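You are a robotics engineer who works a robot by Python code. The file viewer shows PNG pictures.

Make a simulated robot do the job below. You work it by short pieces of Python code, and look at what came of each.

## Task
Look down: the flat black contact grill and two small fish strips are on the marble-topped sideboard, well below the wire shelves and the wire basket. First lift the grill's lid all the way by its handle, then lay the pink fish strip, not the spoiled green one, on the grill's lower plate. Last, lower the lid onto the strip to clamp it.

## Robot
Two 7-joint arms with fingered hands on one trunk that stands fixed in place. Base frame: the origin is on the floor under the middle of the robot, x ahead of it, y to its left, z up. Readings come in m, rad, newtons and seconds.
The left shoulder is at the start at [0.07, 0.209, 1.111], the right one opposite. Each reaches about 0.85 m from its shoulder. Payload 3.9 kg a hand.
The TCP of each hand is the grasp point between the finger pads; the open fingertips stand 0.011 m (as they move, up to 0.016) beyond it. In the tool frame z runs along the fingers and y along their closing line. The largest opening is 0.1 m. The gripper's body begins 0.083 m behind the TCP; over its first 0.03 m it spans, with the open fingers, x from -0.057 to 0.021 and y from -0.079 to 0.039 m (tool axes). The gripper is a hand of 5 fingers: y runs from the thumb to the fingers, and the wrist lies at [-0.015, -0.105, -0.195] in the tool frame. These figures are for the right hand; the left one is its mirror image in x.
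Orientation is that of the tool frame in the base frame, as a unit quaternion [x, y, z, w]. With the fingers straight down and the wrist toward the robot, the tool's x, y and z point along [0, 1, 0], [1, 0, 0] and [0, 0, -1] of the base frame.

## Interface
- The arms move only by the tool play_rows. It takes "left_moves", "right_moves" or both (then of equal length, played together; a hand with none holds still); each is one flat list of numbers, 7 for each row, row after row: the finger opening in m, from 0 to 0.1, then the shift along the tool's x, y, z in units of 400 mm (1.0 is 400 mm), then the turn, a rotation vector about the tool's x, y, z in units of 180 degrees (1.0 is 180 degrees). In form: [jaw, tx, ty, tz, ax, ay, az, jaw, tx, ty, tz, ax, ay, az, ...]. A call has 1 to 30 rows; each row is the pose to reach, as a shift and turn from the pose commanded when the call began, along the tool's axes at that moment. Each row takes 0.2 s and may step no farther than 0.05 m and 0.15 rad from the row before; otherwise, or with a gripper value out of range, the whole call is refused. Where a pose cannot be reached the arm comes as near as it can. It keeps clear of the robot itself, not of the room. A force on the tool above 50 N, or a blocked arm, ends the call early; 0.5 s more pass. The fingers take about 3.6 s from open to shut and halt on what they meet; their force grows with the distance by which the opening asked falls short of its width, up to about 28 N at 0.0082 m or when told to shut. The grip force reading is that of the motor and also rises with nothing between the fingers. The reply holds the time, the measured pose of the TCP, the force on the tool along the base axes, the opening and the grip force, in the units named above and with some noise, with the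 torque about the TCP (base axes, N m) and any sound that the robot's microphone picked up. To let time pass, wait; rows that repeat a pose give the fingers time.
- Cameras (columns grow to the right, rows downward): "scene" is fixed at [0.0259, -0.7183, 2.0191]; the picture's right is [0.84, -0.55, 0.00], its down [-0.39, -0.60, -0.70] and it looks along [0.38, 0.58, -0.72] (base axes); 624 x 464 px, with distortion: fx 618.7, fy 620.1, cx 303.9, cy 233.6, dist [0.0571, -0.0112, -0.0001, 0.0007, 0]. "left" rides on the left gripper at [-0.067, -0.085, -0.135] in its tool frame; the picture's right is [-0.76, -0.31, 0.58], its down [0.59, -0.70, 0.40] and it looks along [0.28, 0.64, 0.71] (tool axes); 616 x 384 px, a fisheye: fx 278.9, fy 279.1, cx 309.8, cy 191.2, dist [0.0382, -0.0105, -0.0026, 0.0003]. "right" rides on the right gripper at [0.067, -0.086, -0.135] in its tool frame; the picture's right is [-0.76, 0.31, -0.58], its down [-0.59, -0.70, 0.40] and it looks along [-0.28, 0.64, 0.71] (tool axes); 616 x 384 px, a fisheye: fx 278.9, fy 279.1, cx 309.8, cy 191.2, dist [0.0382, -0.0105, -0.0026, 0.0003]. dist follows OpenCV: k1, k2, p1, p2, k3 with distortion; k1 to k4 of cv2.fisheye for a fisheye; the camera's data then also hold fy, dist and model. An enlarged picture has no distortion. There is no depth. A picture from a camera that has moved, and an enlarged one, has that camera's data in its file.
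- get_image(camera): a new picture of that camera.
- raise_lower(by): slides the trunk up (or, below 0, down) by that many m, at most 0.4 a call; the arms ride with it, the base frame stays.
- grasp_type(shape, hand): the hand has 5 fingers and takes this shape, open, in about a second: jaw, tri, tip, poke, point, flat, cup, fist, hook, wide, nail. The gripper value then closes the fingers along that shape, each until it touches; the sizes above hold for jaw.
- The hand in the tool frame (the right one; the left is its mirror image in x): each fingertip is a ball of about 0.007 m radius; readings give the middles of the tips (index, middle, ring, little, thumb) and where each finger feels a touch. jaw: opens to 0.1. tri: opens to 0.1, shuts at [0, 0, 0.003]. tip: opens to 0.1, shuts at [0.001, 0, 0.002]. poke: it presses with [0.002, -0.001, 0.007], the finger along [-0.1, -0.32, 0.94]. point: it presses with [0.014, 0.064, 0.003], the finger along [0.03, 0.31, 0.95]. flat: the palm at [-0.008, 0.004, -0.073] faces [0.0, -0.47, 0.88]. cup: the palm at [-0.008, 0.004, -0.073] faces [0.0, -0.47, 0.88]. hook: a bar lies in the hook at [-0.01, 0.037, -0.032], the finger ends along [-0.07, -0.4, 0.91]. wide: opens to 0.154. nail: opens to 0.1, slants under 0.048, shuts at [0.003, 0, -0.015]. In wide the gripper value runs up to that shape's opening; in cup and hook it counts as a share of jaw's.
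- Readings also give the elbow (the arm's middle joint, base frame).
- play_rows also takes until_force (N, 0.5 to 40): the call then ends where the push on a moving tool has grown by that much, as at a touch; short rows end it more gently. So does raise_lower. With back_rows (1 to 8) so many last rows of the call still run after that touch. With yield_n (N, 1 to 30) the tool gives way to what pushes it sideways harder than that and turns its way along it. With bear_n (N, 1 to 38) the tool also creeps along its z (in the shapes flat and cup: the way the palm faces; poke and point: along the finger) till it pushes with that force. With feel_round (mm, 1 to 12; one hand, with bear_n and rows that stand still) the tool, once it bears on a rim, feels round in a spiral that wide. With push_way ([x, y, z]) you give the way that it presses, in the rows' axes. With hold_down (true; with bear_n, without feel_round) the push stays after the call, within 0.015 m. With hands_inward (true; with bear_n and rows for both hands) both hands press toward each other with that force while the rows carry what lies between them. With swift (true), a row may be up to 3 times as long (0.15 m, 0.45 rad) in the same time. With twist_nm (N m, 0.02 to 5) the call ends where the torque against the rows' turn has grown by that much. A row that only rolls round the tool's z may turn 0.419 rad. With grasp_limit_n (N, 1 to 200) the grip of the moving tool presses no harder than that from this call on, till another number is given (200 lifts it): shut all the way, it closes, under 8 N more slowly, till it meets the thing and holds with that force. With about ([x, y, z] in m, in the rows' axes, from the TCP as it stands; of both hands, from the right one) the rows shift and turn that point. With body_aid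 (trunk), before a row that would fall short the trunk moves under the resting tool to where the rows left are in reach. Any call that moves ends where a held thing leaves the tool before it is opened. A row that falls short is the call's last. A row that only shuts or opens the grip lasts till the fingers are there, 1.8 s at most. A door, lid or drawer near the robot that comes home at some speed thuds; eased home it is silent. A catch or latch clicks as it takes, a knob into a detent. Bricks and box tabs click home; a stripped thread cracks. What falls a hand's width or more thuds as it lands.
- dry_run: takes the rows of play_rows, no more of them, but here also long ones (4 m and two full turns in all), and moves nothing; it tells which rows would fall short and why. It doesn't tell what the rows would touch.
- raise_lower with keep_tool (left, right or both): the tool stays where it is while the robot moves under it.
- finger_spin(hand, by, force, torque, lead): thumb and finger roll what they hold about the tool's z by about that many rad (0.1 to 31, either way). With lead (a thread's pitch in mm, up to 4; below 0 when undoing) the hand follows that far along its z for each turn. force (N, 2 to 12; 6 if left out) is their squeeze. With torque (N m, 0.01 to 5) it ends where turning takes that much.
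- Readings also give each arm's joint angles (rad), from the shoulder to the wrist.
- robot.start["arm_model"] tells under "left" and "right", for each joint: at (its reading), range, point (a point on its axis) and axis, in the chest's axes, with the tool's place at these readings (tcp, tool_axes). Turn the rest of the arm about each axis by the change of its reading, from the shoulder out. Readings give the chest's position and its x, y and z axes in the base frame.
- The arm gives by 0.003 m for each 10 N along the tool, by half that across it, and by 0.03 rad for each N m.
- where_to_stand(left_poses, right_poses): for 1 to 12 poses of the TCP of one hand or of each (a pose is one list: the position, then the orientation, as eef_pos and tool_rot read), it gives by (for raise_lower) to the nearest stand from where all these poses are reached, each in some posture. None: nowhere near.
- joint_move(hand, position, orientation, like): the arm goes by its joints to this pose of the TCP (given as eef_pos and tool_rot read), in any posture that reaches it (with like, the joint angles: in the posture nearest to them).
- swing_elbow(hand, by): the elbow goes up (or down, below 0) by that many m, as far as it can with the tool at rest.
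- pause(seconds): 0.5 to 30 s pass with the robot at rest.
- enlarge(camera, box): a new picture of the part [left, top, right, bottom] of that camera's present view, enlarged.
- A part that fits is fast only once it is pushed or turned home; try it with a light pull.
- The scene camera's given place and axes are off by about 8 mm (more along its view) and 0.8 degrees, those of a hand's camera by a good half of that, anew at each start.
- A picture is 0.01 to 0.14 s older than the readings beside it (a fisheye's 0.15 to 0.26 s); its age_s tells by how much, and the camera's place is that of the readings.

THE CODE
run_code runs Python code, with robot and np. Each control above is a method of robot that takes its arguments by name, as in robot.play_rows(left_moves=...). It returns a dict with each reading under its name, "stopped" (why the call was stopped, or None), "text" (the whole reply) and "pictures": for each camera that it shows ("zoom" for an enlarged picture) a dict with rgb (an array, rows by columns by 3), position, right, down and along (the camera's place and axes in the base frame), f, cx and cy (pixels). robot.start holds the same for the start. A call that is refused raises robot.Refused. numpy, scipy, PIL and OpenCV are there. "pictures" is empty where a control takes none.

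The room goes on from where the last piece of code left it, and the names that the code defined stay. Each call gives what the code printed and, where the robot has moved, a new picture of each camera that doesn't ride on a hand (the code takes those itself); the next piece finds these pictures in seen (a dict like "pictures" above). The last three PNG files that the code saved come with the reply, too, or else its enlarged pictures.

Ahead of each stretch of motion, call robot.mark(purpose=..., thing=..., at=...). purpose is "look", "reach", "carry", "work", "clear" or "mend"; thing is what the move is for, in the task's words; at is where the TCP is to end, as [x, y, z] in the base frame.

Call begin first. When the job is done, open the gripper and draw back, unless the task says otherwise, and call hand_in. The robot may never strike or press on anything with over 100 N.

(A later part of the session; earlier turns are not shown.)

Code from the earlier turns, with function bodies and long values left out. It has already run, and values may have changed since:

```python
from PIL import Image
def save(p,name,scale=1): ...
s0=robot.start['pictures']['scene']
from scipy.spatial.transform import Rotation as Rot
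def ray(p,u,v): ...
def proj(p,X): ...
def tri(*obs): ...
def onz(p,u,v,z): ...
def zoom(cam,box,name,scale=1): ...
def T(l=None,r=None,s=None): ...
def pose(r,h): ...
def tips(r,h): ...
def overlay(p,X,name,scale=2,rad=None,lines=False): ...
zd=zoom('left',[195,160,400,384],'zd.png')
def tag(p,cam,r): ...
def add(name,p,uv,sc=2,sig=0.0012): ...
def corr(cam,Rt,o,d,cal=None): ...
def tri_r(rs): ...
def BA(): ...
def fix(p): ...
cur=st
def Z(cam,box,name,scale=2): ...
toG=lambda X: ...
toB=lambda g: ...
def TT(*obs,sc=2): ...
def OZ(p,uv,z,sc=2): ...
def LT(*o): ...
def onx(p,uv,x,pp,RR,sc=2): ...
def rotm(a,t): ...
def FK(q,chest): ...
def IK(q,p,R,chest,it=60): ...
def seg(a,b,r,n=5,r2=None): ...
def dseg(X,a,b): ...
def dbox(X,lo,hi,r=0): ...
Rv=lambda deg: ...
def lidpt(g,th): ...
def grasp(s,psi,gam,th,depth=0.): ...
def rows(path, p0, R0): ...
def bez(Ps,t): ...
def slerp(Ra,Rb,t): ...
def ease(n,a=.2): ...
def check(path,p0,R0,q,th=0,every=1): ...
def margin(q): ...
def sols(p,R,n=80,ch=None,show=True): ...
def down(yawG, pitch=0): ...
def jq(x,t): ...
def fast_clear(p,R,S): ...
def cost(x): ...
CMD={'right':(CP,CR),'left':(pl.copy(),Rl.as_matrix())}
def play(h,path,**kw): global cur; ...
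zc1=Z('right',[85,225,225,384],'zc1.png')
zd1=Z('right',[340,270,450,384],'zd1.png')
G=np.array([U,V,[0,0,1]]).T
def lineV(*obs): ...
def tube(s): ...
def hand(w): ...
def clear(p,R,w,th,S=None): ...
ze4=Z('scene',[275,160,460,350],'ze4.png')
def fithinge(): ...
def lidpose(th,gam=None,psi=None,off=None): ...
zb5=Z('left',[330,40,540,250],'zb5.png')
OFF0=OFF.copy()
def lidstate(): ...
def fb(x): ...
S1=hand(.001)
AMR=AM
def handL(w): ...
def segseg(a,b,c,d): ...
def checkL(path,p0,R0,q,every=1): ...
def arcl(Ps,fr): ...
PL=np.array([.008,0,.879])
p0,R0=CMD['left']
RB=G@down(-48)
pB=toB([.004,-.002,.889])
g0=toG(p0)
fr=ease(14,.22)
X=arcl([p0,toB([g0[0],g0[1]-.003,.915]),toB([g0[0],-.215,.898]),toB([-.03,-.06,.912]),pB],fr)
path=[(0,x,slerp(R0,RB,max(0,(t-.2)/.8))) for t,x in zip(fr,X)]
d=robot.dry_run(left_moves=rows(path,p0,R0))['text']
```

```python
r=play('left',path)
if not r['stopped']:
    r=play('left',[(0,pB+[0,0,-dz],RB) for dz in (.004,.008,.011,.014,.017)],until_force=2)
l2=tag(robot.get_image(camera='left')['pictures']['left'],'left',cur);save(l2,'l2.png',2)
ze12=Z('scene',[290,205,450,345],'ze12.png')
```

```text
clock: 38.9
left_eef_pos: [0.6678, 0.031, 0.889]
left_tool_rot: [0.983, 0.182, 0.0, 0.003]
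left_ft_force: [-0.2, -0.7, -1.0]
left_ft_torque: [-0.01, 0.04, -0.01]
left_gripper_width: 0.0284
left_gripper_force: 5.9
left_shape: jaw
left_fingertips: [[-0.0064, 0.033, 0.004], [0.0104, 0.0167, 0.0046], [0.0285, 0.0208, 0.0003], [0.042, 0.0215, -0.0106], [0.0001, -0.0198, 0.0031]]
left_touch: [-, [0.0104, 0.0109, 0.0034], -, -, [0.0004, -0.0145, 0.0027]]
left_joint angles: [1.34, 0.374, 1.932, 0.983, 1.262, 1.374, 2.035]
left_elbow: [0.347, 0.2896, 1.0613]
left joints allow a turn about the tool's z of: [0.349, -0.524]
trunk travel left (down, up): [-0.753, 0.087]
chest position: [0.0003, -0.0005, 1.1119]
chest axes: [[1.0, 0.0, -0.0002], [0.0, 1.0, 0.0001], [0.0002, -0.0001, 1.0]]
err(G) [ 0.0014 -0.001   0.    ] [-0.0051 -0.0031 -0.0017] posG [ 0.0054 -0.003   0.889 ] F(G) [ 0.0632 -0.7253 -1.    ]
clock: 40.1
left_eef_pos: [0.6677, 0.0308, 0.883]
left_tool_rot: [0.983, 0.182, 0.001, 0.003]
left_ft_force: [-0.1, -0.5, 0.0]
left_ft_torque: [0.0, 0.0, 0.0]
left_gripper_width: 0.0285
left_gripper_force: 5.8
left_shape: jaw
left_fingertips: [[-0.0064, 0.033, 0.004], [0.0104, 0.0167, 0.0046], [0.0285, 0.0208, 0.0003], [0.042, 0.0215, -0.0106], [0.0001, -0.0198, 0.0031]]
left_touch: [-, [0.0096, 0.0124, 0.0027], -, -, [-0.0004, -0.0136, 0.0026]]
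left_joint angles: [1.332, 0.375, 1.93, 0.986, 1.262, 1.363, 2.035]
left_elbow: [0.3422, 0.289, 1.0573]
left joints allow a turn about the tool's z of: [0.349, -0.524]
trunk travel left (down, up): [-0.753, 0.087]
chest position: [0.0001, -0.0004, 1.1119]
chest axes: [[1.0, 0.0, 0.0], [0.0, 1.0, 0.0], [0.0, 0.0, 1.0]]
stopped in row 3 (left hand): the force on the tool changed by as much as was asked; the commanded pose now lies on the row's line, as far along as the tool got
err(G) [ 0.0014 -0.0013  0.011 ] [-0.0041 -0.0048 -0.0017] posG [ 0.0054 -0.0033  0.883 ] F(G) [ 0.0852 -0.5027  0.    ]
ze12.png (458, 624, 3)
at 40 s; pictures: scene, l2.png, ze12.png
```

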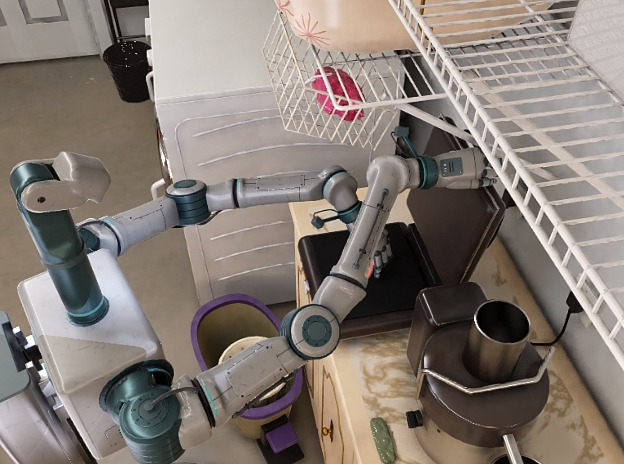

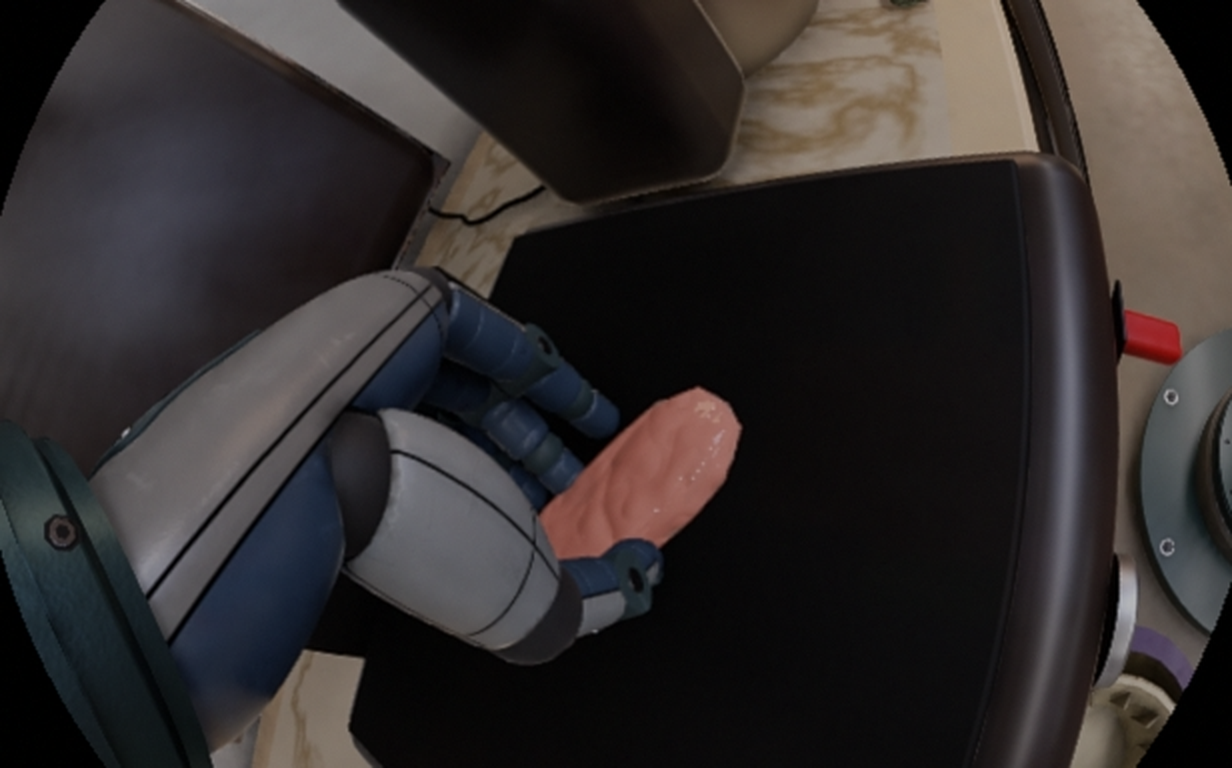

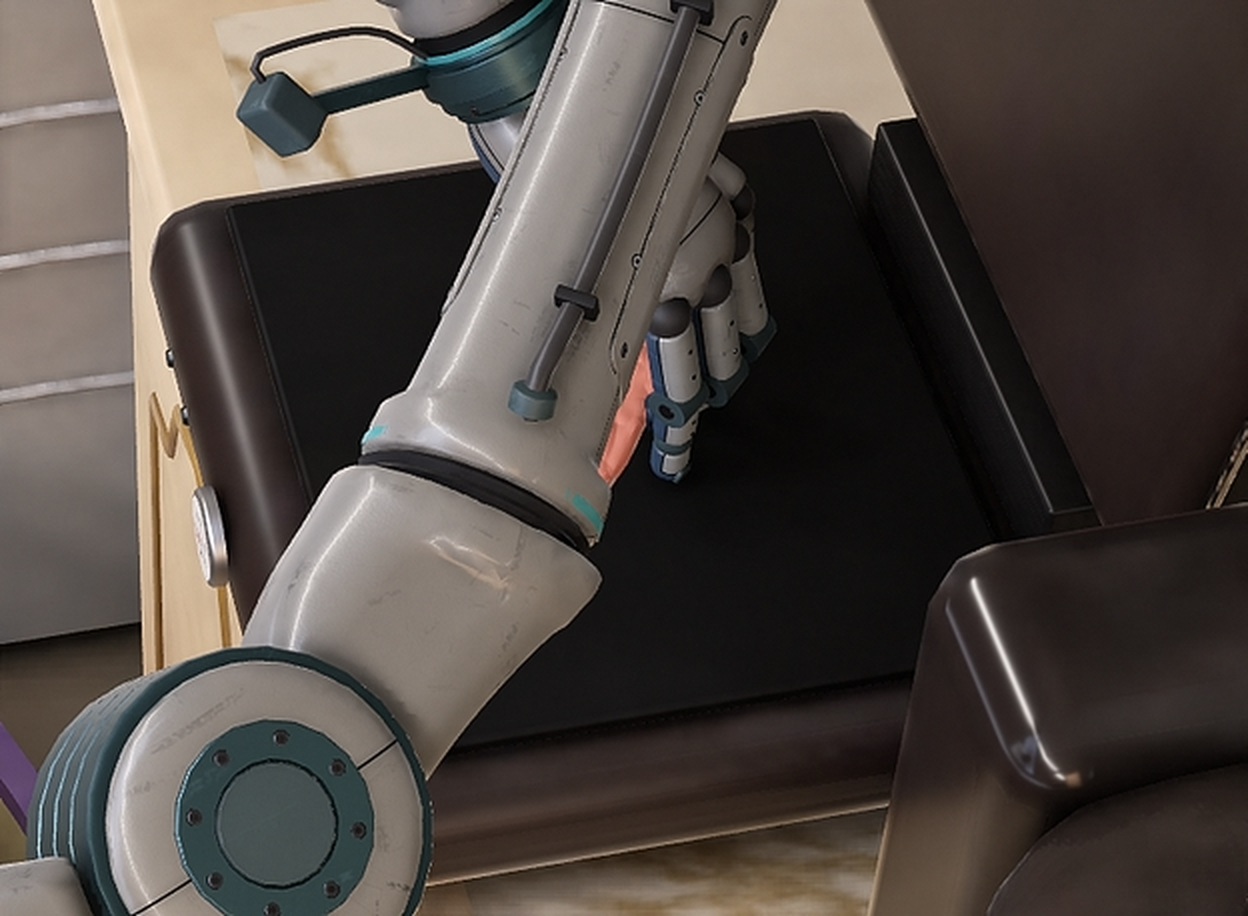

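```python
zl6=Z('left',[470,55,560,135],'zl6.png')
im=np.asarray(zl6['rgb']).astype(float);Image.fromarray((255*(im/255)**.5).astype('uint8')).resize((1232,1232),Image.LANCZOS).save('zl6.png')
print(TT((l2,(1014,162)),(ze4,(458,777)),(zb5,(778,929))),TT((ze12,(229,207)),(zb5,(269,1047))))
print(TT((zd1,(275,845)),(zb5,(778,929))),TT((zc1,(540,456)),(zb5,(269,1047)),(ze12,(229,207))))
```

```text
zl6.png (616, 616, 3)
(array([ 0.5161, -0.0503,  0.8649]), array([-0.1072, -0.1332,  0.8649]), [0.0012, 0.0005, 0.0011]) (array([0.6111, 0.1998, 0.8667]), array([-0.1078,  0.1344,  0.8667]), [0.0012, 0.0012])
(array([ 0.5141, -0.0493,  0.8678]), array([-0.1095, -0.1329,  0.8678]), [0.0001, 0.0001]) (array([0.6106, 0.1987, 0.8683]), array([-0.1079,  0.1332,  0.8683]), [0.0008, 0.0016, 0.001])
at 40 s; pictures: zl6.png
```

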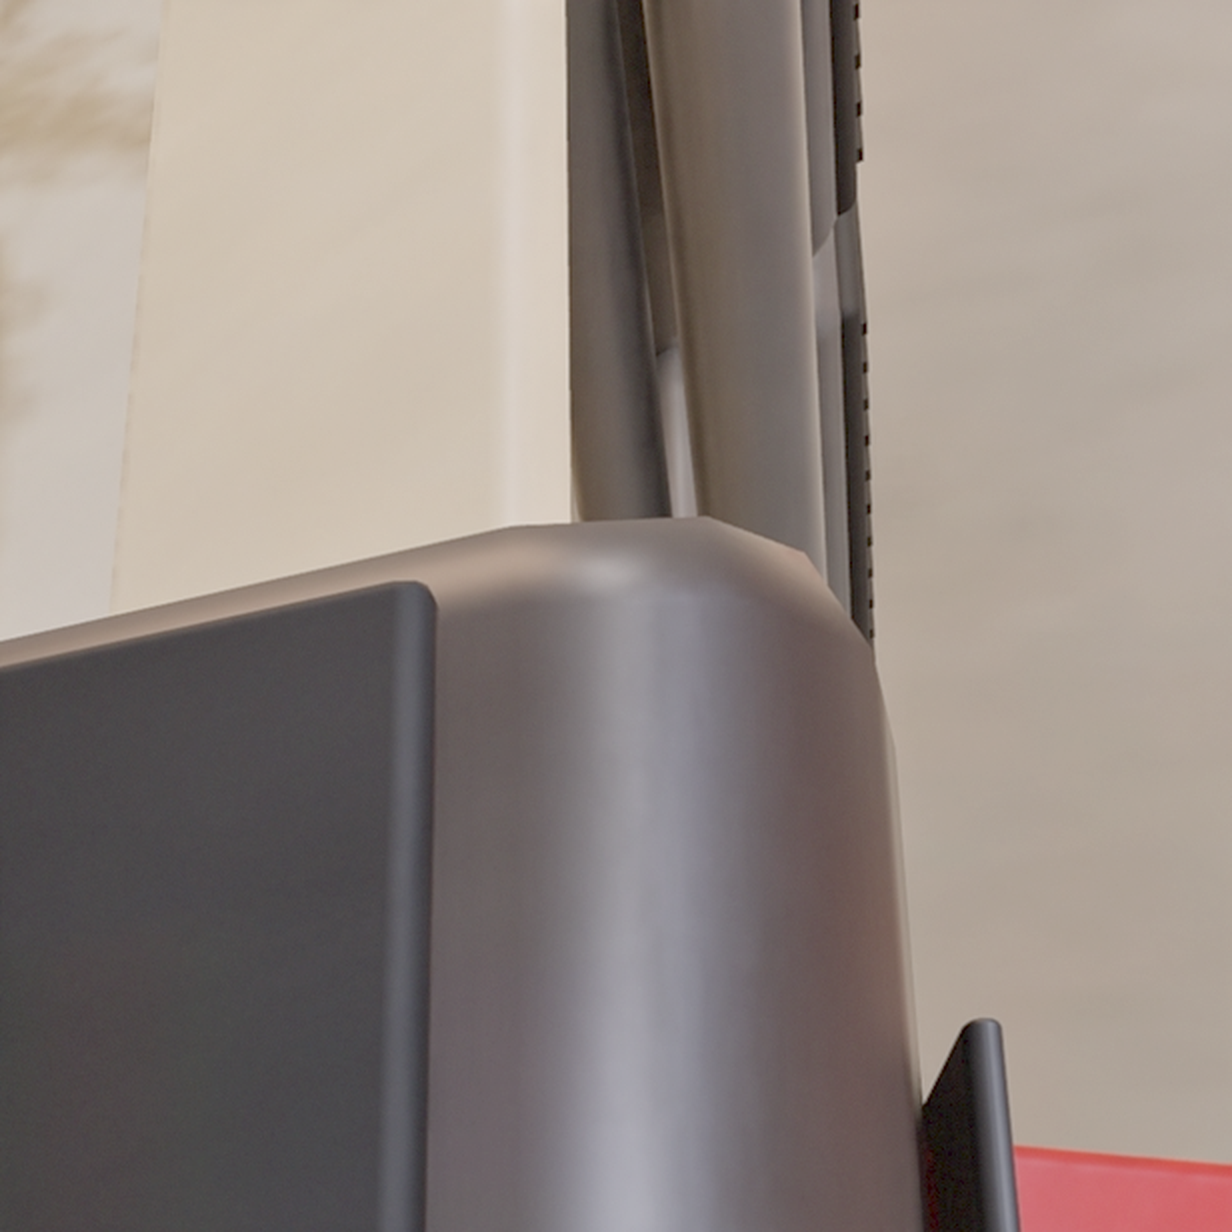

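```python
print('washer corner',TT((s0,(312,202)),(zd,(243,1082))))
p0,R0=CMD['left']
pC=toB([-.29,.13,.95]);RC=G@down(-25)
fr=ease(13,.22)
X=arcl([p0,p0+[0,0,.075],toB([-.03,.02,.94]),pC],fr)
path=[(.05,p0,R0)]+[(.05+.02*t,x,slerp(R0,RC,max(0,(t-.1)/.9))) for t,x in zip(fr,X)]
checkL(path,p0,R0,np.array(cur['left_joint angles']))
d=robot.dry_run(left_moves=rows(path,p0,R0))['text'];print(d)
SLp=handL(.07);XLp=pC+SLp[:,:3]@RC.T
for t in range(0,101,10):
    p,R=lidpose(t);XR=p+S1[:,:3]@R.T;print(t,(np.linalg.norm(XR[:,None]-XLp[None],axis=2)-S1[:,3:4]-SLp[:,3]).min().round(3),clear(toG(pC),G.T@RC,0,t,SLp)['lid'],end=' | ')
assert 'every row' in d
robot.mark(purpose='clear',thing='the pink fish strip',at=[float(x) for x in pC])
r=play('left',path)
l3=tag(robot.get_image(camera='left')['pictures']['left'],'left',cur);save(l3,'l3.png',2)
ze13=Z('scene',[290,205,450,345],'ze13.png')
za10=Z('right',[190,130,410,340],'za10.png',1)
```

```text
washer corner (array([0.4299, 0.6715, 1.0749]), array([-0.4455,  0.5103,  1.0749]), [0.001, 0.001])
0 [0.668 0.031 0.883] st 0.000 0.000 [1.33 0.37 1.93 0.98 1.26 1.36 2.04] e0.000 wr [0.64 0.14 1.08] elb [0.34 0.29 1.06] [('base', 0.0062), ('table', 0.0707), ('lid', 0.077)]
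1 [0.668 0.031 0.892] st 0.009 0.000 [1.34 0.38 1.93 0.99 1.26 1.38 2.04] e0.000 wr [0.64 0.14 1.09] elb [0.34 0.29 1.06] [('base', 0.0154), ('lid', 0.0763), ('table', 0.0799)]
2 [0.665 0.034 0.913] st 0.021 0.000 [1.38 0.39 1.93 1.02 1.26 1.41 2.05] e0.000 wr [0.64 0.14 1.11] elb [0.34 0.29 1.07] [('base', 0.0359), ('basket', 0.0732), ('lid', 0.0765)]
3 [0.65  0.051 0.934] st 0.032 0.033 [1.38 0.5  1.94 1.17 1.25 1.43 2.14] e0.000 wr [0.62 0.16 1.13] elb [0.33 0.32 1.07] [('base', 0.0574), ('basket', 0.0631), ('lid', 0.0972)]
4 [0.627 0.075 0.941] st 0.033 0.042 [1.36 0.63 1.96 1.34 1.23 1.43 2.24] e0.000 wr [0.6  0.18 1.14] elb [0.32 0.36 1.07] [('base', 0.0645), ('basket', 0.0699), ('dial', 0.0991)]
5 [0.604 0.099 0.944] st 0.034 0.042 [1.33 0.75 1.98 1.5  1.23 1.42 2.32] e0.000 wr [0.57 0.2  1.14] elb [0.29 0.39 1.07] [('base', 0.0672), ('basket', 0.0811), ('dial', 0.0909)]
6 [0.58  0.123 0.945] st 0.034 0.042 [1.3  0.88 2.   1.64 1.23 1.4  2.38] e0.000 wr [0.54 0.22 1.14] elb [0.27 0.41 1.07] [('base', 0.0684), ('dial', 0.0932), ('basket', 0.0937)]
7 [0.557 0.147 0.946] st 0.034 0.042 [1.26 1.   2.03 1.76 1.24 1.39 2.44] e0.000 wr [0.51 0.24 1.14] elb [0.24 0.44 1.07] [('base', 0.0691), ('dial', 0.0837), ('basket', 0.1066)]
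8 [0.533 0.17  0.947] st 0.034 0.042 [1.22 1.12 2.06 1.87 1.26 1.36 2.48] e0.000 wr [0.48 0.27 1.14] elb [0.21 0.46 1.07] [('base', 0.0703), ('dial', 0.0848), ('basket', 0.1198)]
9 [0.509 0.194 0.947] st 0.034 0.042 [1.18 1.25 2.09 1.97 1.3  1.33 2.52] e0.000 wr [0.46 0.29 1.14] elb [0.18 0.47 1.08] [('base', 0.0795), ('dial', 0.0941), ('basket', 0.1367)]
10 [0.485 0.217 0.948] st 0.034 0.042 [1.15 1.39 2.11 2.06 1.36 1.28 2.54] e0.000 wr [0.43 0.31 1.14] elb [0.15 0.49 1.09] [('base', 0.0944), ('dial', 0.1117), ('table', 0.1492)]
11 [0.461 0.24  0.949] st 0.033 0.041 [1.12 1.53 2.13 2.14 1.43 1.22 2.54] e0.000 wr [0.4  0.33 1.14] elb [0.11 0.5  1.11] [('base', 0.1147), ('dial', 0.1341), ('table', 0.1627)]
12 [0.446 0.254 0.95 ] st 0.021 0.026 [1.11 1.62 2.13 2.19 1.49 1.18 2.53] e0.000 wr [0.38 0.34 1.14] elb [0.09 0.5  1.12] [('base', 0.1295), ('dial', 0.1501), ('table', 0.1734)]
13 [0.439 0.261 0.95 ] st 0.009 0.011 [1.11 1.66 2.12 2.2  1.51 1.17 2.53] e0.000 wr [0.38 0.35 1.14] elb [0.08 0.5  1.13] [('base', 0.1364), ('dial', 0.1575), ('table', 0.1785)]
every row is in reach
left fingertips at the last pose, as now bent (base frame): [[0.457, 0.234, 0.947], [0.457, 0.258, 0.946], [0.473, 0.266, 0.951], [0.484, 0.275, 0.962], [0.424, 0.276, 0.948]]
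0 0.162 0.0992 | 10 0.164 0.0932 | 20 0.134 0.1056 | 30 0.121 0.1317 | 40 0.114 0.1675 | 50 0.132 0.208 | 60 0.171 0.2535 | 70 0.21 0.3008 | 80 0.245 0.339 | 90 0.285 0.3594 | 100 0.328 0.3668 | clock: 43.9
left_eef_pos: [0.4391, 0.2613, 0.951]
left_tool_rot: [0.926, 0.377, 0.001, 0.003]
left_ft_force: [-0.9, 0.3, 0.6]
left_ft_torque: [-0.06, -0.01, -0.02]
left_gripper_width: 0.069
left_gripper_force: 0.0
left_shape: jaw
left_fingertips: [[-0.0052, 0.0424, 0.0044], [0.0114, 0.0419, 0.0039], [0.0286, 0.042, 0.0013], [0.0421, 0.0432, -0.0145], [-0.0002, -0.0426, 0.0024]]
left_joint angles: [1.185, 1.67, 2.051, 2.208, 1.517, 1.169, 2.525]
left_elbow: [0.0721, 0.4943, 1.1252]
left joints allow a turn about the tool's z of: [5.585, -0.175]
trunk travel left (down, up): [-0.753, 0.087]
chest position: [-0.0002, -0.0004, 1.1119]
chest axes: [[1.0, 0.0, 0.0004], [0.0, 1.0, 0.0], [-0.0004, 0.0, 1.0]]
err(G) [-0.0004  0.0004  0.001 ] [-0.003  -0.0056  0.004 ] posG [-0.2904  0.1304  0.951 ] F(G) [-0.9478 -0.0412  0.6   ]
ze13.png (458, 624, 3)
za10.png (616, 616, 3)
at 44 s; pictures: scene, l3.png, ze13.png, za10.png
```

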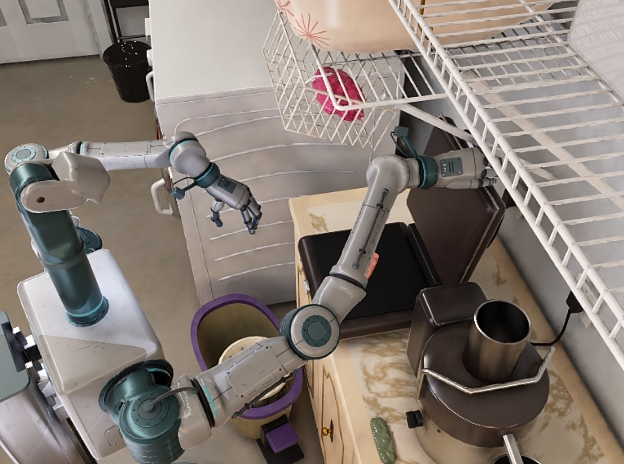

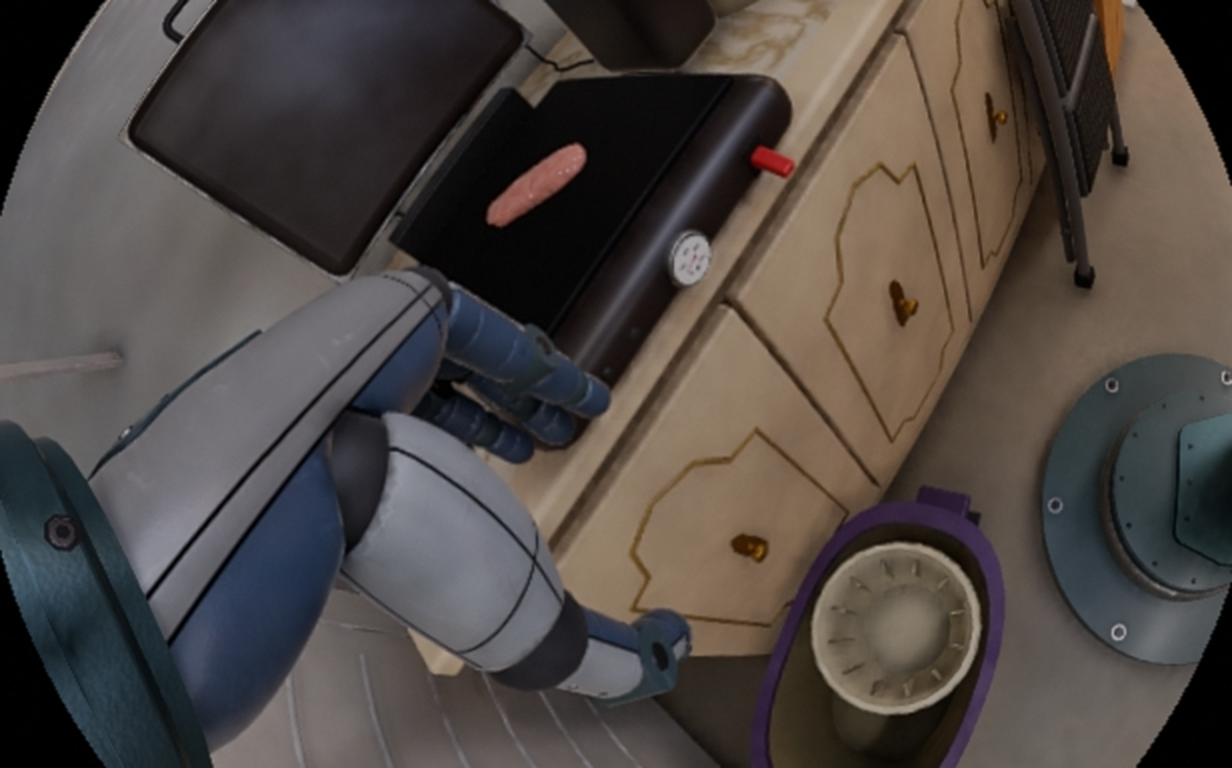

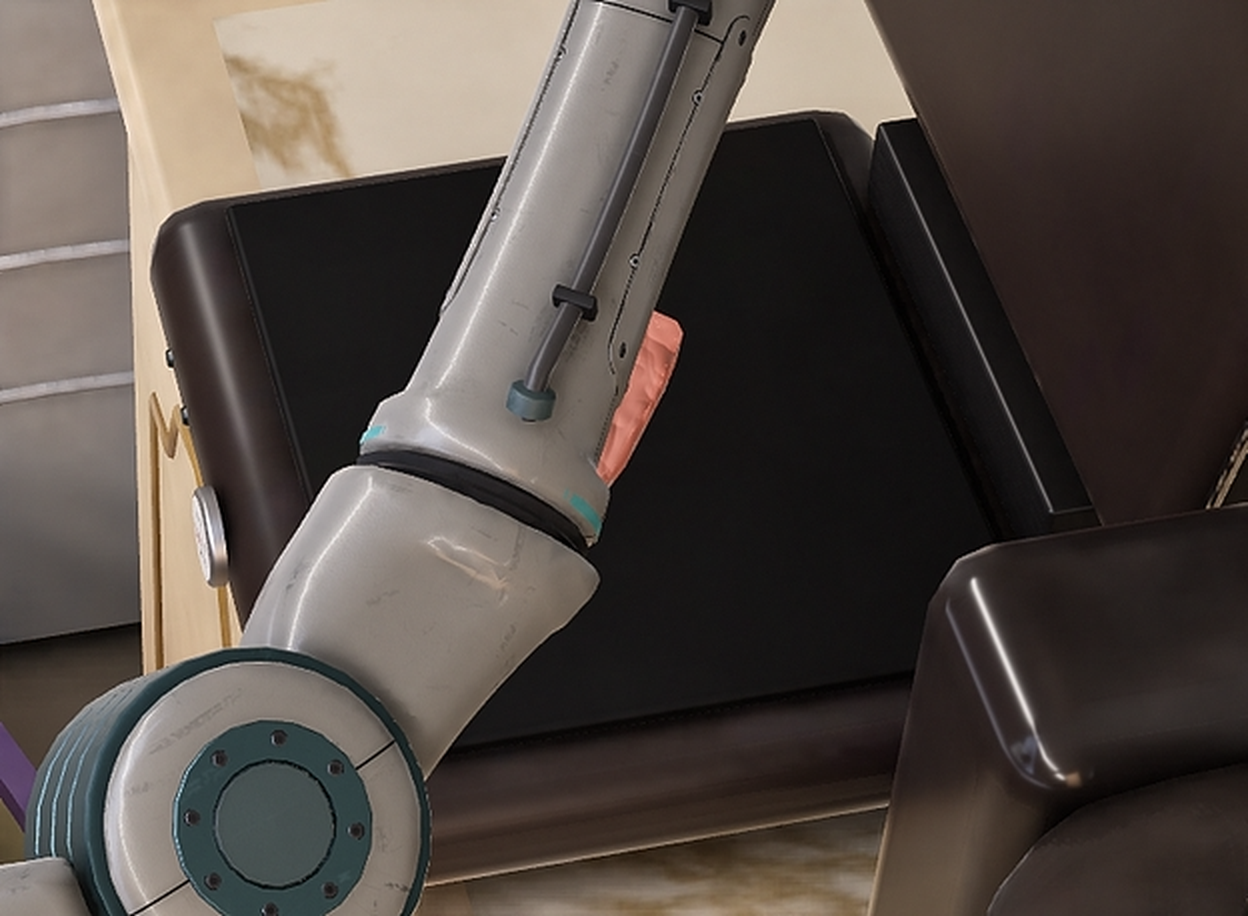

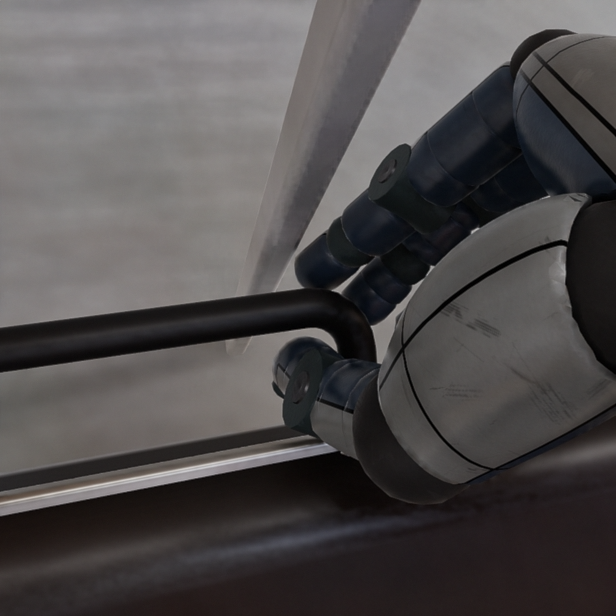

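```python
AM=AMR
p0,R0=CMD['right']
pp,RRr=lidpose(100,56.5,43.7,np.zeros(3));off100=Rv(100).T@(G.T@(p0-pp));print(off100-OFF0,Rot.from_matrix(RRr.T@R0).as_rotvec())
def closepose(t): return lidpose(t,16+.405*t,np.interp(t,[0,75,100],[38,43.7,43.7]),OFF0+(off100-OFF0)*np.sin(np.radians(np.clip(t,0,90))))
ths=100-ease(12,.25)*50
check([(.002,*closepose(t)) for t in list(ths)+[42,34,26,18,10,2]],p0,R0,np.array(cur['right_joint angles']),list(ths)+[42,34,26,18,10,2])
print(robot.dry_run(right_moves=rows([(0,*closepose(t)) for t in list(ths)+[42,34,26,18,10,2,-1]],p0,R0))['text'])
robot.mark(purpose='work',thing='lower the lid onto the pink fish strip',at=[float(x) for x in closepose(0)[0]])
r=play('right',[(0,p0,R0)],grasp_limit_n=18);lidstate()
za11=Z('right',[190,130,410,340],'za11.png',1)
```

```text
[0.0015 0.003  0.0016] [ 0.0156 -0.0067  0.0072]
0 [ 0.845 -0.083  1.21 ] st 0.008 0.035 [ 1.54  0.09  2.16  0.82 -0.47  1.24 -1.69] e0.000 sw0.60 elb [ 0.36 -0.21  1.12] [('lid', 0.0004), ('brace', 0.0048)]
1 [ 0.83  -0.077  1.213] st 0.017 0.040 [ 1.5   0.15  2.14  0.97 -0.51  1.3  -1.69] e0.000 sw0.58 elb [ 0.36 -0.23  1.11] [('lid', 0.0004), ('brace', 0.011)]
2 [ 0.805 -0.067  1.215] st 0.027 0.062 [ 1.46  0.22  2.11  1.16 -0.57  1.38 -1.68] e0.000 sw0.56 elb [ 0.36 -0.25  1.1 ] [('lid', 0.0005), ('basket', 0.0203)]
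3 [ 0.778 -0.057  1.215] st 0.029 0.066 [ 1.42  0.29  2.07  1.33 -0.64  1.44 -1.66] e0.000 sw0.53 elb [ 0.35 -0.27  1.08] [('lid', 0.0006), ('basket', 0.0242)]
4 [ 0.751 -0.047  1.213] st 0.029 0.066 [ 1.39  0.35  2.04  1.48 -0.71  1.5  -1.65] e0.000 sw0.50 elb [ 0.35 -0.28  1.07] [('lid', 0.0006), ('basket', 0.0285)]
5 [ 0.725 -0.037  1.207] st 0.029 0.066 [ 1.35  0.39  2.01  1.6  -0.79  1.54 -1.64] e0.000 sw0.48 elb [ 0.34 -0.29  1.06] [('lid', 0.0007), ('basket', 0.0409)]
6 [ 0.699 -0.027  1.2  ] st 0.029 0.062 [ 1.32  0.43  1.97  1.71 -0.88  1.6  -1.64] e0.000 sw0.46 elb [ 0.34 -0.3   1.06] [('lid', 0.001), ('basket', 0.0609)]
7 [ 0.673 -0.018  1.19 ] st 0.029 0.062 [ 1.29  0.46  1.93  1.8  -0.98  1.64 -1.64] e0.000 sw0.44 elb [ 0.33 -0.31  1.05] [('lid', 0.0013), ('basket', 0.072)]
8 [ 0.649 -0.009  1.177] st 0.029 0.062 [ 1.26  0.48  1.88  1.87 -1.09  1.69 -1.64] e0.000 sw0.42 elb [ 0.33 -0.32  1.04] [('lid', 0.0016), ('basket', 0.0715)]
9 [ 0.627 -0.     1.163] st 0.027 0.058 [ 1.23  0.5   1.84  1.93 -1.2   1.72 -1.65] e0.000 sw0.41 elb [ 0.32 -0.32  1.03] [('lid', 0.0018), ('basket', 0.0804)]
10 [0.614 0.005 1.153] st 0.017 0.038 [ 1.21  0.51  1.81  1.96 -1.27  1.74 -1.65] e0.000 sw0.40 elb [ 0.32 -0.32  1.02] [('lid', 0.002), ('basket', 0.089)]
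11 [0.608 0.007 1.149] st 0.008 0.017 [ 1.2   0.51  1.79  1.97 -1.3   1.75 -1.65] e0.000 sw0.40 elb [ 0.32 -0.32  1.02] [('lid', 0.0021), ('basket', 0.0934)]
12 [0.577 0.018 1.119] st 0.044 0.097 [ 1.13  0.52  1.71  2.01 -1.5   1.79 -1.66] e0.000 sw0.39 elb [ 0.31 -0.33  1.  ] [('lid', 0.0026), ('basket', 0.1243)]
13 [0.55  0.028 1.085] st 0.044 0.097 [ 1.06  0.53  1.63  2.01 -1.7   1.82 -1.66] e0.000 sw0.39 elb [ 0.3  -0.33  0.99] [('lid', 0.0031), ('switch', 0.1216)]
14 [0.528 0.036 1.048] st 0.044 0.097 [ 1.    0.52  1.55  1.97 -1.89  1.85 -1.64] e0.000 sw0.40 elb [ 0.29 -0.33  0.97] [('lid', 0.0036), ('switch', 0.0989)]
15 [0.511 0.042 1.007] st 0.044 0.098 [ 0.93  0.51  1.49  1.88 -2.08  1.88 -1.63] e0.000 sw0.42 elb [ 0.28 -0.32  0.95] [('lid', 0.0041), ('switch', 0.0765)]
16 [0.499 0.046 0.964] st 0.045 0.098 [ 0.86  0.48  1.44  1.75 -2.25  1.93 -1.61] e0.000 sw0.45 elb [ 0.27 -0.32  0.93] [('lid', 0.0045), ('switch', 0.0565)]
17 [0.493 0.048 0.92 ] st 0.045 0.099 [ 0.8   0.43  1.41  1.58 -2.41  1.99 -1.59] e0.000 sw0.48 elb [ 0.26 -0.3   0.92] [('lid', 0.005), ('switch', 0.039)]
every row is in reach
right fingertips at the last pose, as now bent (base frame): [[0.49, 0.053, 0.916], [0.495, 0.037, 0.917], [0.498, 0.02, 0.918], [0.491, 0.002, 0.915], [0.498, 0.049, 0.89]]
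clock: 45.4
right_eef_pos: [0.8534, -0.0851, 1.2075]
right_tool_rot: [0.797, 0.354, 0.472, 0.128]
right_ft_force: [2.1, 1.3, 0.4]
right_mean force: [0.58, 0.16, -0.14]
right_ft_torque: [0.0, -0.01, 0.0]
right_gripper_width: 0.004
right_gripper_force: 16.9
right_shape: jaw
right_fingertips: [[0.0046, 0.0065, 0.002], [-0.011, 0.007, 0.0019], [-0.0274, 0.0019, 0.0007], [-0.043, 0.0101, -0.011], [-0.0011, -0.0084, 0.0014]]
right_touch: [[0.0039, 0.0049, -0.004], [-0.0091, 0.0014, -0.0012], -, -, [0.0008, -0.0052, -0.0013]]
right_joint angles: [1.569, 0.051, 2.178, 0.735, -0.431, 1.201, -1.703]
right_elbow: [0.3606, -0.2, 1.1279]
right joints allow a turn about the tool's z of: [0.175, -1.047]
trunk travel left (down, up): [-0.753, 0.087]
chest position: [0.0006, -0.0002, 1.1119]
chest axes: [[1.0, 0.0001, -0.0005], [-0.0001, 1.0, -0.0002], [0.0005, 0.0002, 1.0]]
err(G) [ 0.0007  0.0008 -0.001 ] [ 0.0016 -0.0011  0.0035] posG [ 0.2203 -0.0452  1.2075] F(G) [1.4972 1.9643 0.4   ]
lid angle 100.22762838103709 radius 0.3156877452251215 F radial 0.7044169443447015 tangent 1.380372538403715
za11.png (616, 616, 3)
at 45 s; pictures: scene, za11.png
```

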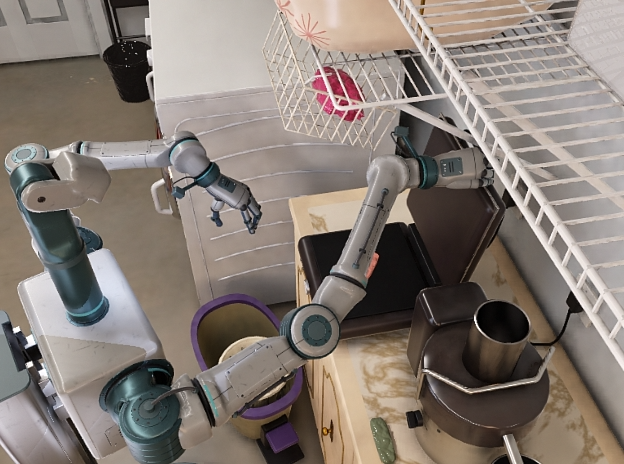

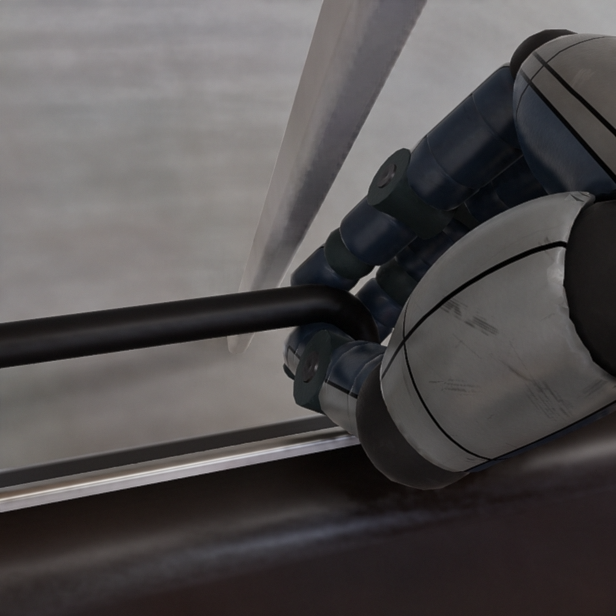

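```python
ths=100-ease(13,.3)*52
r=play('right',[(0,*closepose(t)) for t in ths]);lidstate()
za12=Z('right',[190,130,410,340],'za12.png',1)
zl7=Z('left',[170,10,410,200],'zl7.png')
```

```text
clock: 48.5
right_eef_pos: [0.6003, 0.0125, 1.1408]
right_tool_rot: [0.575, 0.445, 0.623, 0.29]
right_ft_force: [2.1, 5.4, 0.2]
right_ft_torque: [-0.14, -0.15, -0.05]
right_gripper_width: 0.0001
right_gripper_force: 17.9
right_shape: jaw
right_fingertips: [[0.0077, 0.004, 0.0007], [-0.011, 0.0033, 0.0032], [-0.028, 0.0014, -0.0002], [-0.0423, 0.005, -0.0114], [-0.0007, -0.0096, 0.0016]]
right_touch: [[0.0068, -0.0003, -0.0008], [-0.0104, -0.0005, 0.0004], [-0.033, 0.0019, 0.0086], -, [-0.0003, -0.0075, -0.0029]]
right_joint angles: [1.173, 0.518, 1.775, 1.99, -1.36, 1.752, -1.649]
right_elbow: [0.318, -0.3264, 1.0164]
right joints allow a turn about the tool's z of: [4.887, -4.363]
trunk travel left (down, up): [-0.753, 0.087]
chest position: [-0.0009, 0.0014, 1.112]
chest axes: [[1.0, 0.0, -0.0005], [0.0, 1.0, -0.0013], [0.0005, 0.0013, 1.0]]
err(G) [-0.0009  0.0026 -0.0009] [-0.0022 -0.0056  0.0041] posG [-0.051  -0.0444  1.1408] F(G) [0.0329 5.7939 0.2   ]
lid angle 47.852652756696266 radius 0.31729454227228565 F radial 0.1312607901831293 tangent 0.15444442482068224
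za12.png (616, 616, 3)
zl7.png (616, 616, 3)
at 49 s; pictures: scene, za12.png, zl7.png
```

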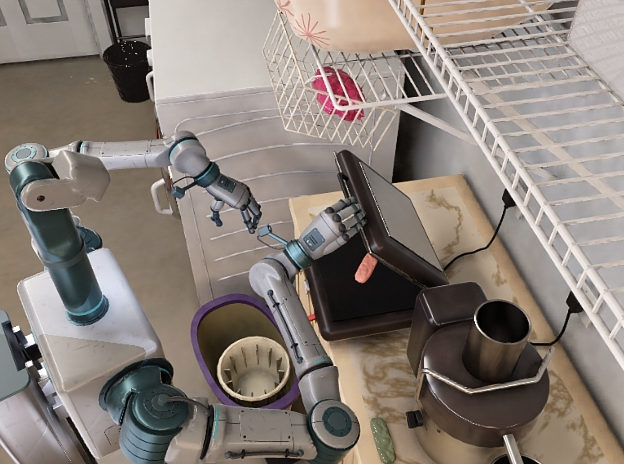

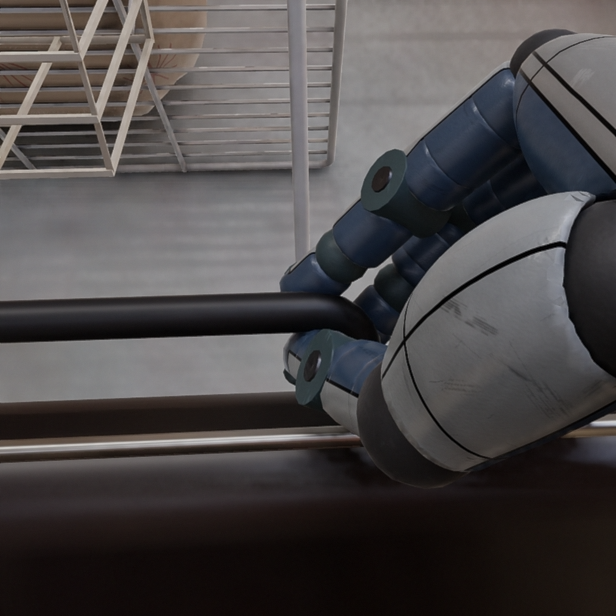

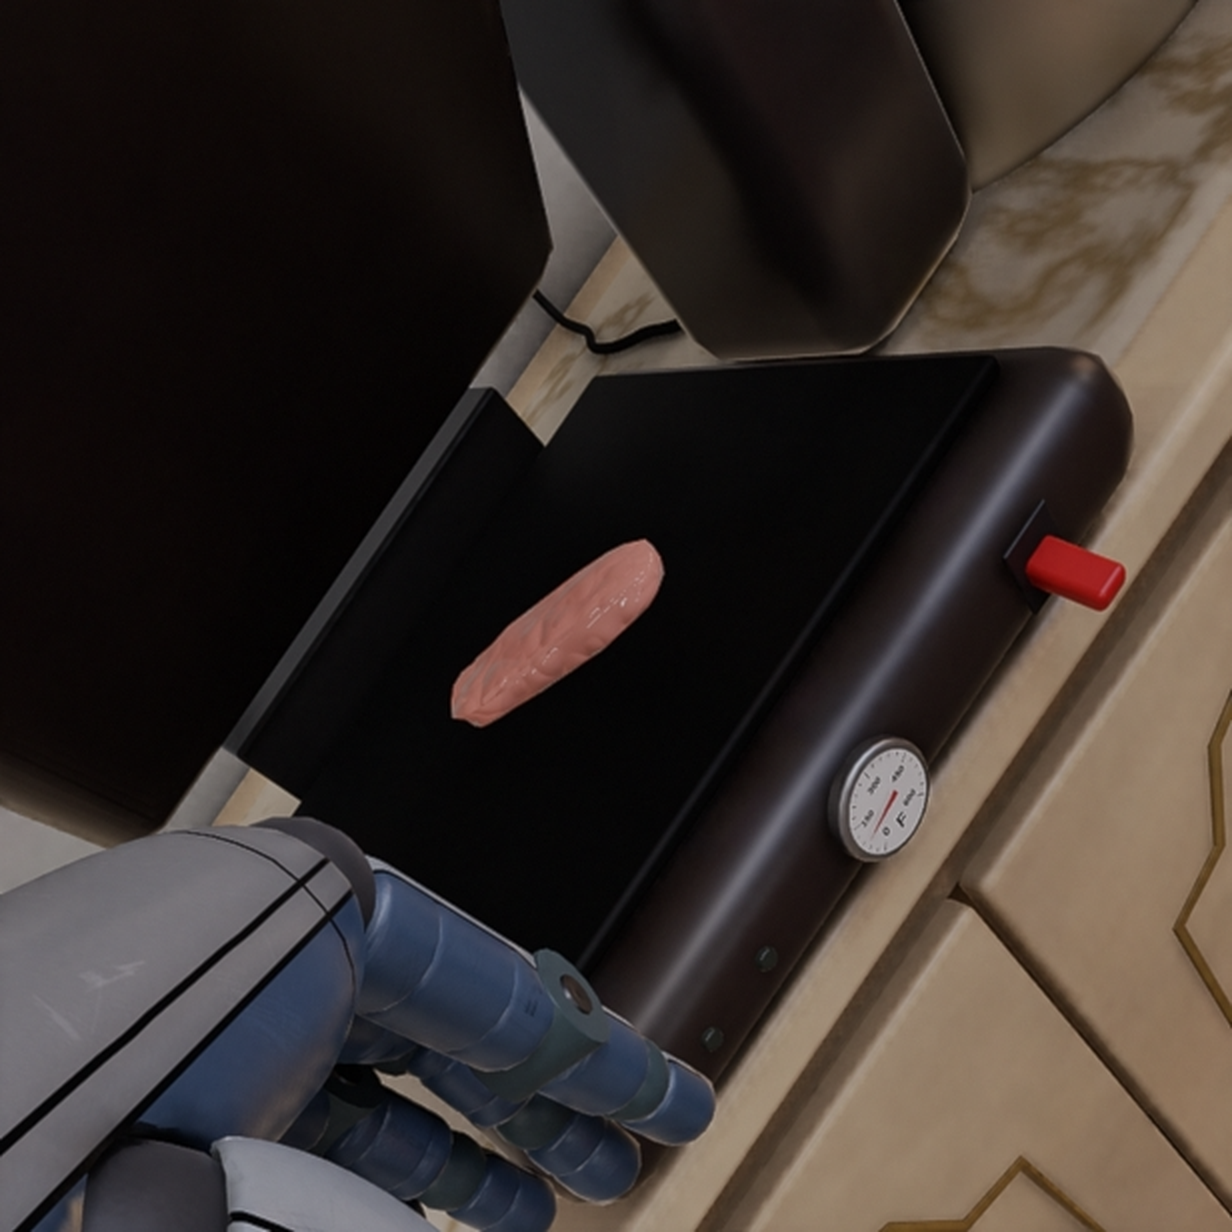

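```python
o48=OFF0+(off100-OFF0)*np.sin(np.radians(48));oE=OFF0+[0.0003,.0042,.001]
def closepose2(t):
    k=np.interp(t,[25,48],[1,0]);return lidpose(t,16+.405*max(t,0),np.interp(t,[0,30,48],[34,37,41.65]),o48+(oE-o48)*k)
ths=48-ease(11,.3)*43.5
r=play('right',[(0,*closepose2(t)) for t in ths]);lidstate()
zl8=Z('left',[170,10,410,200],'zl8.png',1)
if not r['stopped'] and 'right_touch' in r:
    r=play('right',[(0,*closepose2(t)) for t in (3.5,2.5,1.7,1,.4,-.2,-.8,-1.4)],until_force=6);lidstate()
zl9=Z('left',[170,10,410,200],'zl9.png')
ze14=Z('scene',[280,190,460,390],'ze14.png')
```

```text
clock: 51.2
right_eef_pos: [0.4988, 0.0506, 0.9317]
right_tool_rot: [0.4, 0.468, 0.631, 0.472]
right_ft_force: [7.2, -0.7, -1.8]
right_ft_torque: [0.02, -0.13, 0.05]
right_gripper_width: 0.0001
right_gripper_force: 17.8
right_shape: jaw
right_fingertips: [[0.0052, 0.0026, 0.001], [-0.0114, 0.0036, 0.0033], [-0.0271, -0.0043, -0.0012], [-0.0423, 0.005, -0.0114], [-0.0015, -0.0101, 0.0033]]
right_touch: [[0.0047, 0.0002, -0.0021], [-0.0109, -0.0015, 0.0017], -, -, [-0.0002, -0.0082, -0.0022]]
right_joint angles: [0.806, 0.403, 1.433, 1.616, -2.368, 2.019, -1.679]
right_elbow: [0.2666, -0.2939, 0.9171]
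right joints allow a turn about the tool's z of: [6.283, -1.745]
trunk travel left (down, up): [-0.753, 0.087]
chest position: [0.0016, 0.0009, 1.1124]
chest axes: [[1.0, -0.0001, -0.0017], [0.0001, 1.0, 0.0], [0.0017, 0.0, 1.0]]
err(G) [ 0.0029 -0.0001 -0.0031] [-0.0009  0.0005  0.0008] posG [-0.1594 -0.0451  0.9317] F(G) [ 6.9751  1.9176 -1.8   ]
lid angle 4.138561825726162 radius 0.31534577698171884 F radial -7.124876428791633 tangent -1.0624603241319435
zl8.png (616, 616, 3)
clock: 53.0
right_eef_pos: [0.4984, 0.0499, 0.9139]
right_tool_rot: [0.379, 0.464, 0.632, 0.491]
right_ft_force: [5.6, 2.9, -1.1]
right_ft_torque: [0.02, -0.11, -0.04]
right_gripper_width: 0.0001
right_gripper_force: 17.7
right_shape: jaw
right_fingertips: [[0.0061, 0.0038, 0.0018], [-0.0104, 0.0045, 0.0028], [-0.0271, -0.0048, -0.0022], [-0.0423, 0.005, -0.0114], [-0.0004, -0.0092, 0.003]]
right_touch: [[0.0057, 0.001, -0.0032], [-0.0117, 0.0007, 0.0015], [-0.031, -0.005, 0.006], -, [0.0005, -0.0069, -0.0033]]
right_joint angles: [0.785, 0.377, 1.422, 1.52, -2.447, 2.058, -1.667]
right_elbow: [0.2659, -0.2882, 0.9077]
right joints allow a turn about the tool's z of: [4.712, -1.745]
trunk travel left (down, up): [-0.753, 0.087]
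chest position: [0.0009, 0.001, 1.1113]
chest axes: [[1.0, 0.0001, -0.0008], [-0.0001, 1.0, -0.0005], [0.0008, 0.0005, 1.0]]
stopped in row 7 (right hand): the force on the tool changed by as much as was asked; the commanded pose now lies on the row's line, as far along as the tool got
err(G) [ 0.0048 -0.0009  0.0117] [0.0074 0.0209 0.0013] posG [-0.1595 -0.0459  0.9139] F(G) [ 4.1949  4.7088 -1.1   ]
lid angle 0.9053894056935756 radius 0.3141116236694711 F radial -4.242967749990227 tangent -0.8970688317454855
zl9.png (616, 616, 3)
ze14.png (458, 624, 3)
at 53 s; pictures: scene, zl8.png, zl9.png, ze14.png
```

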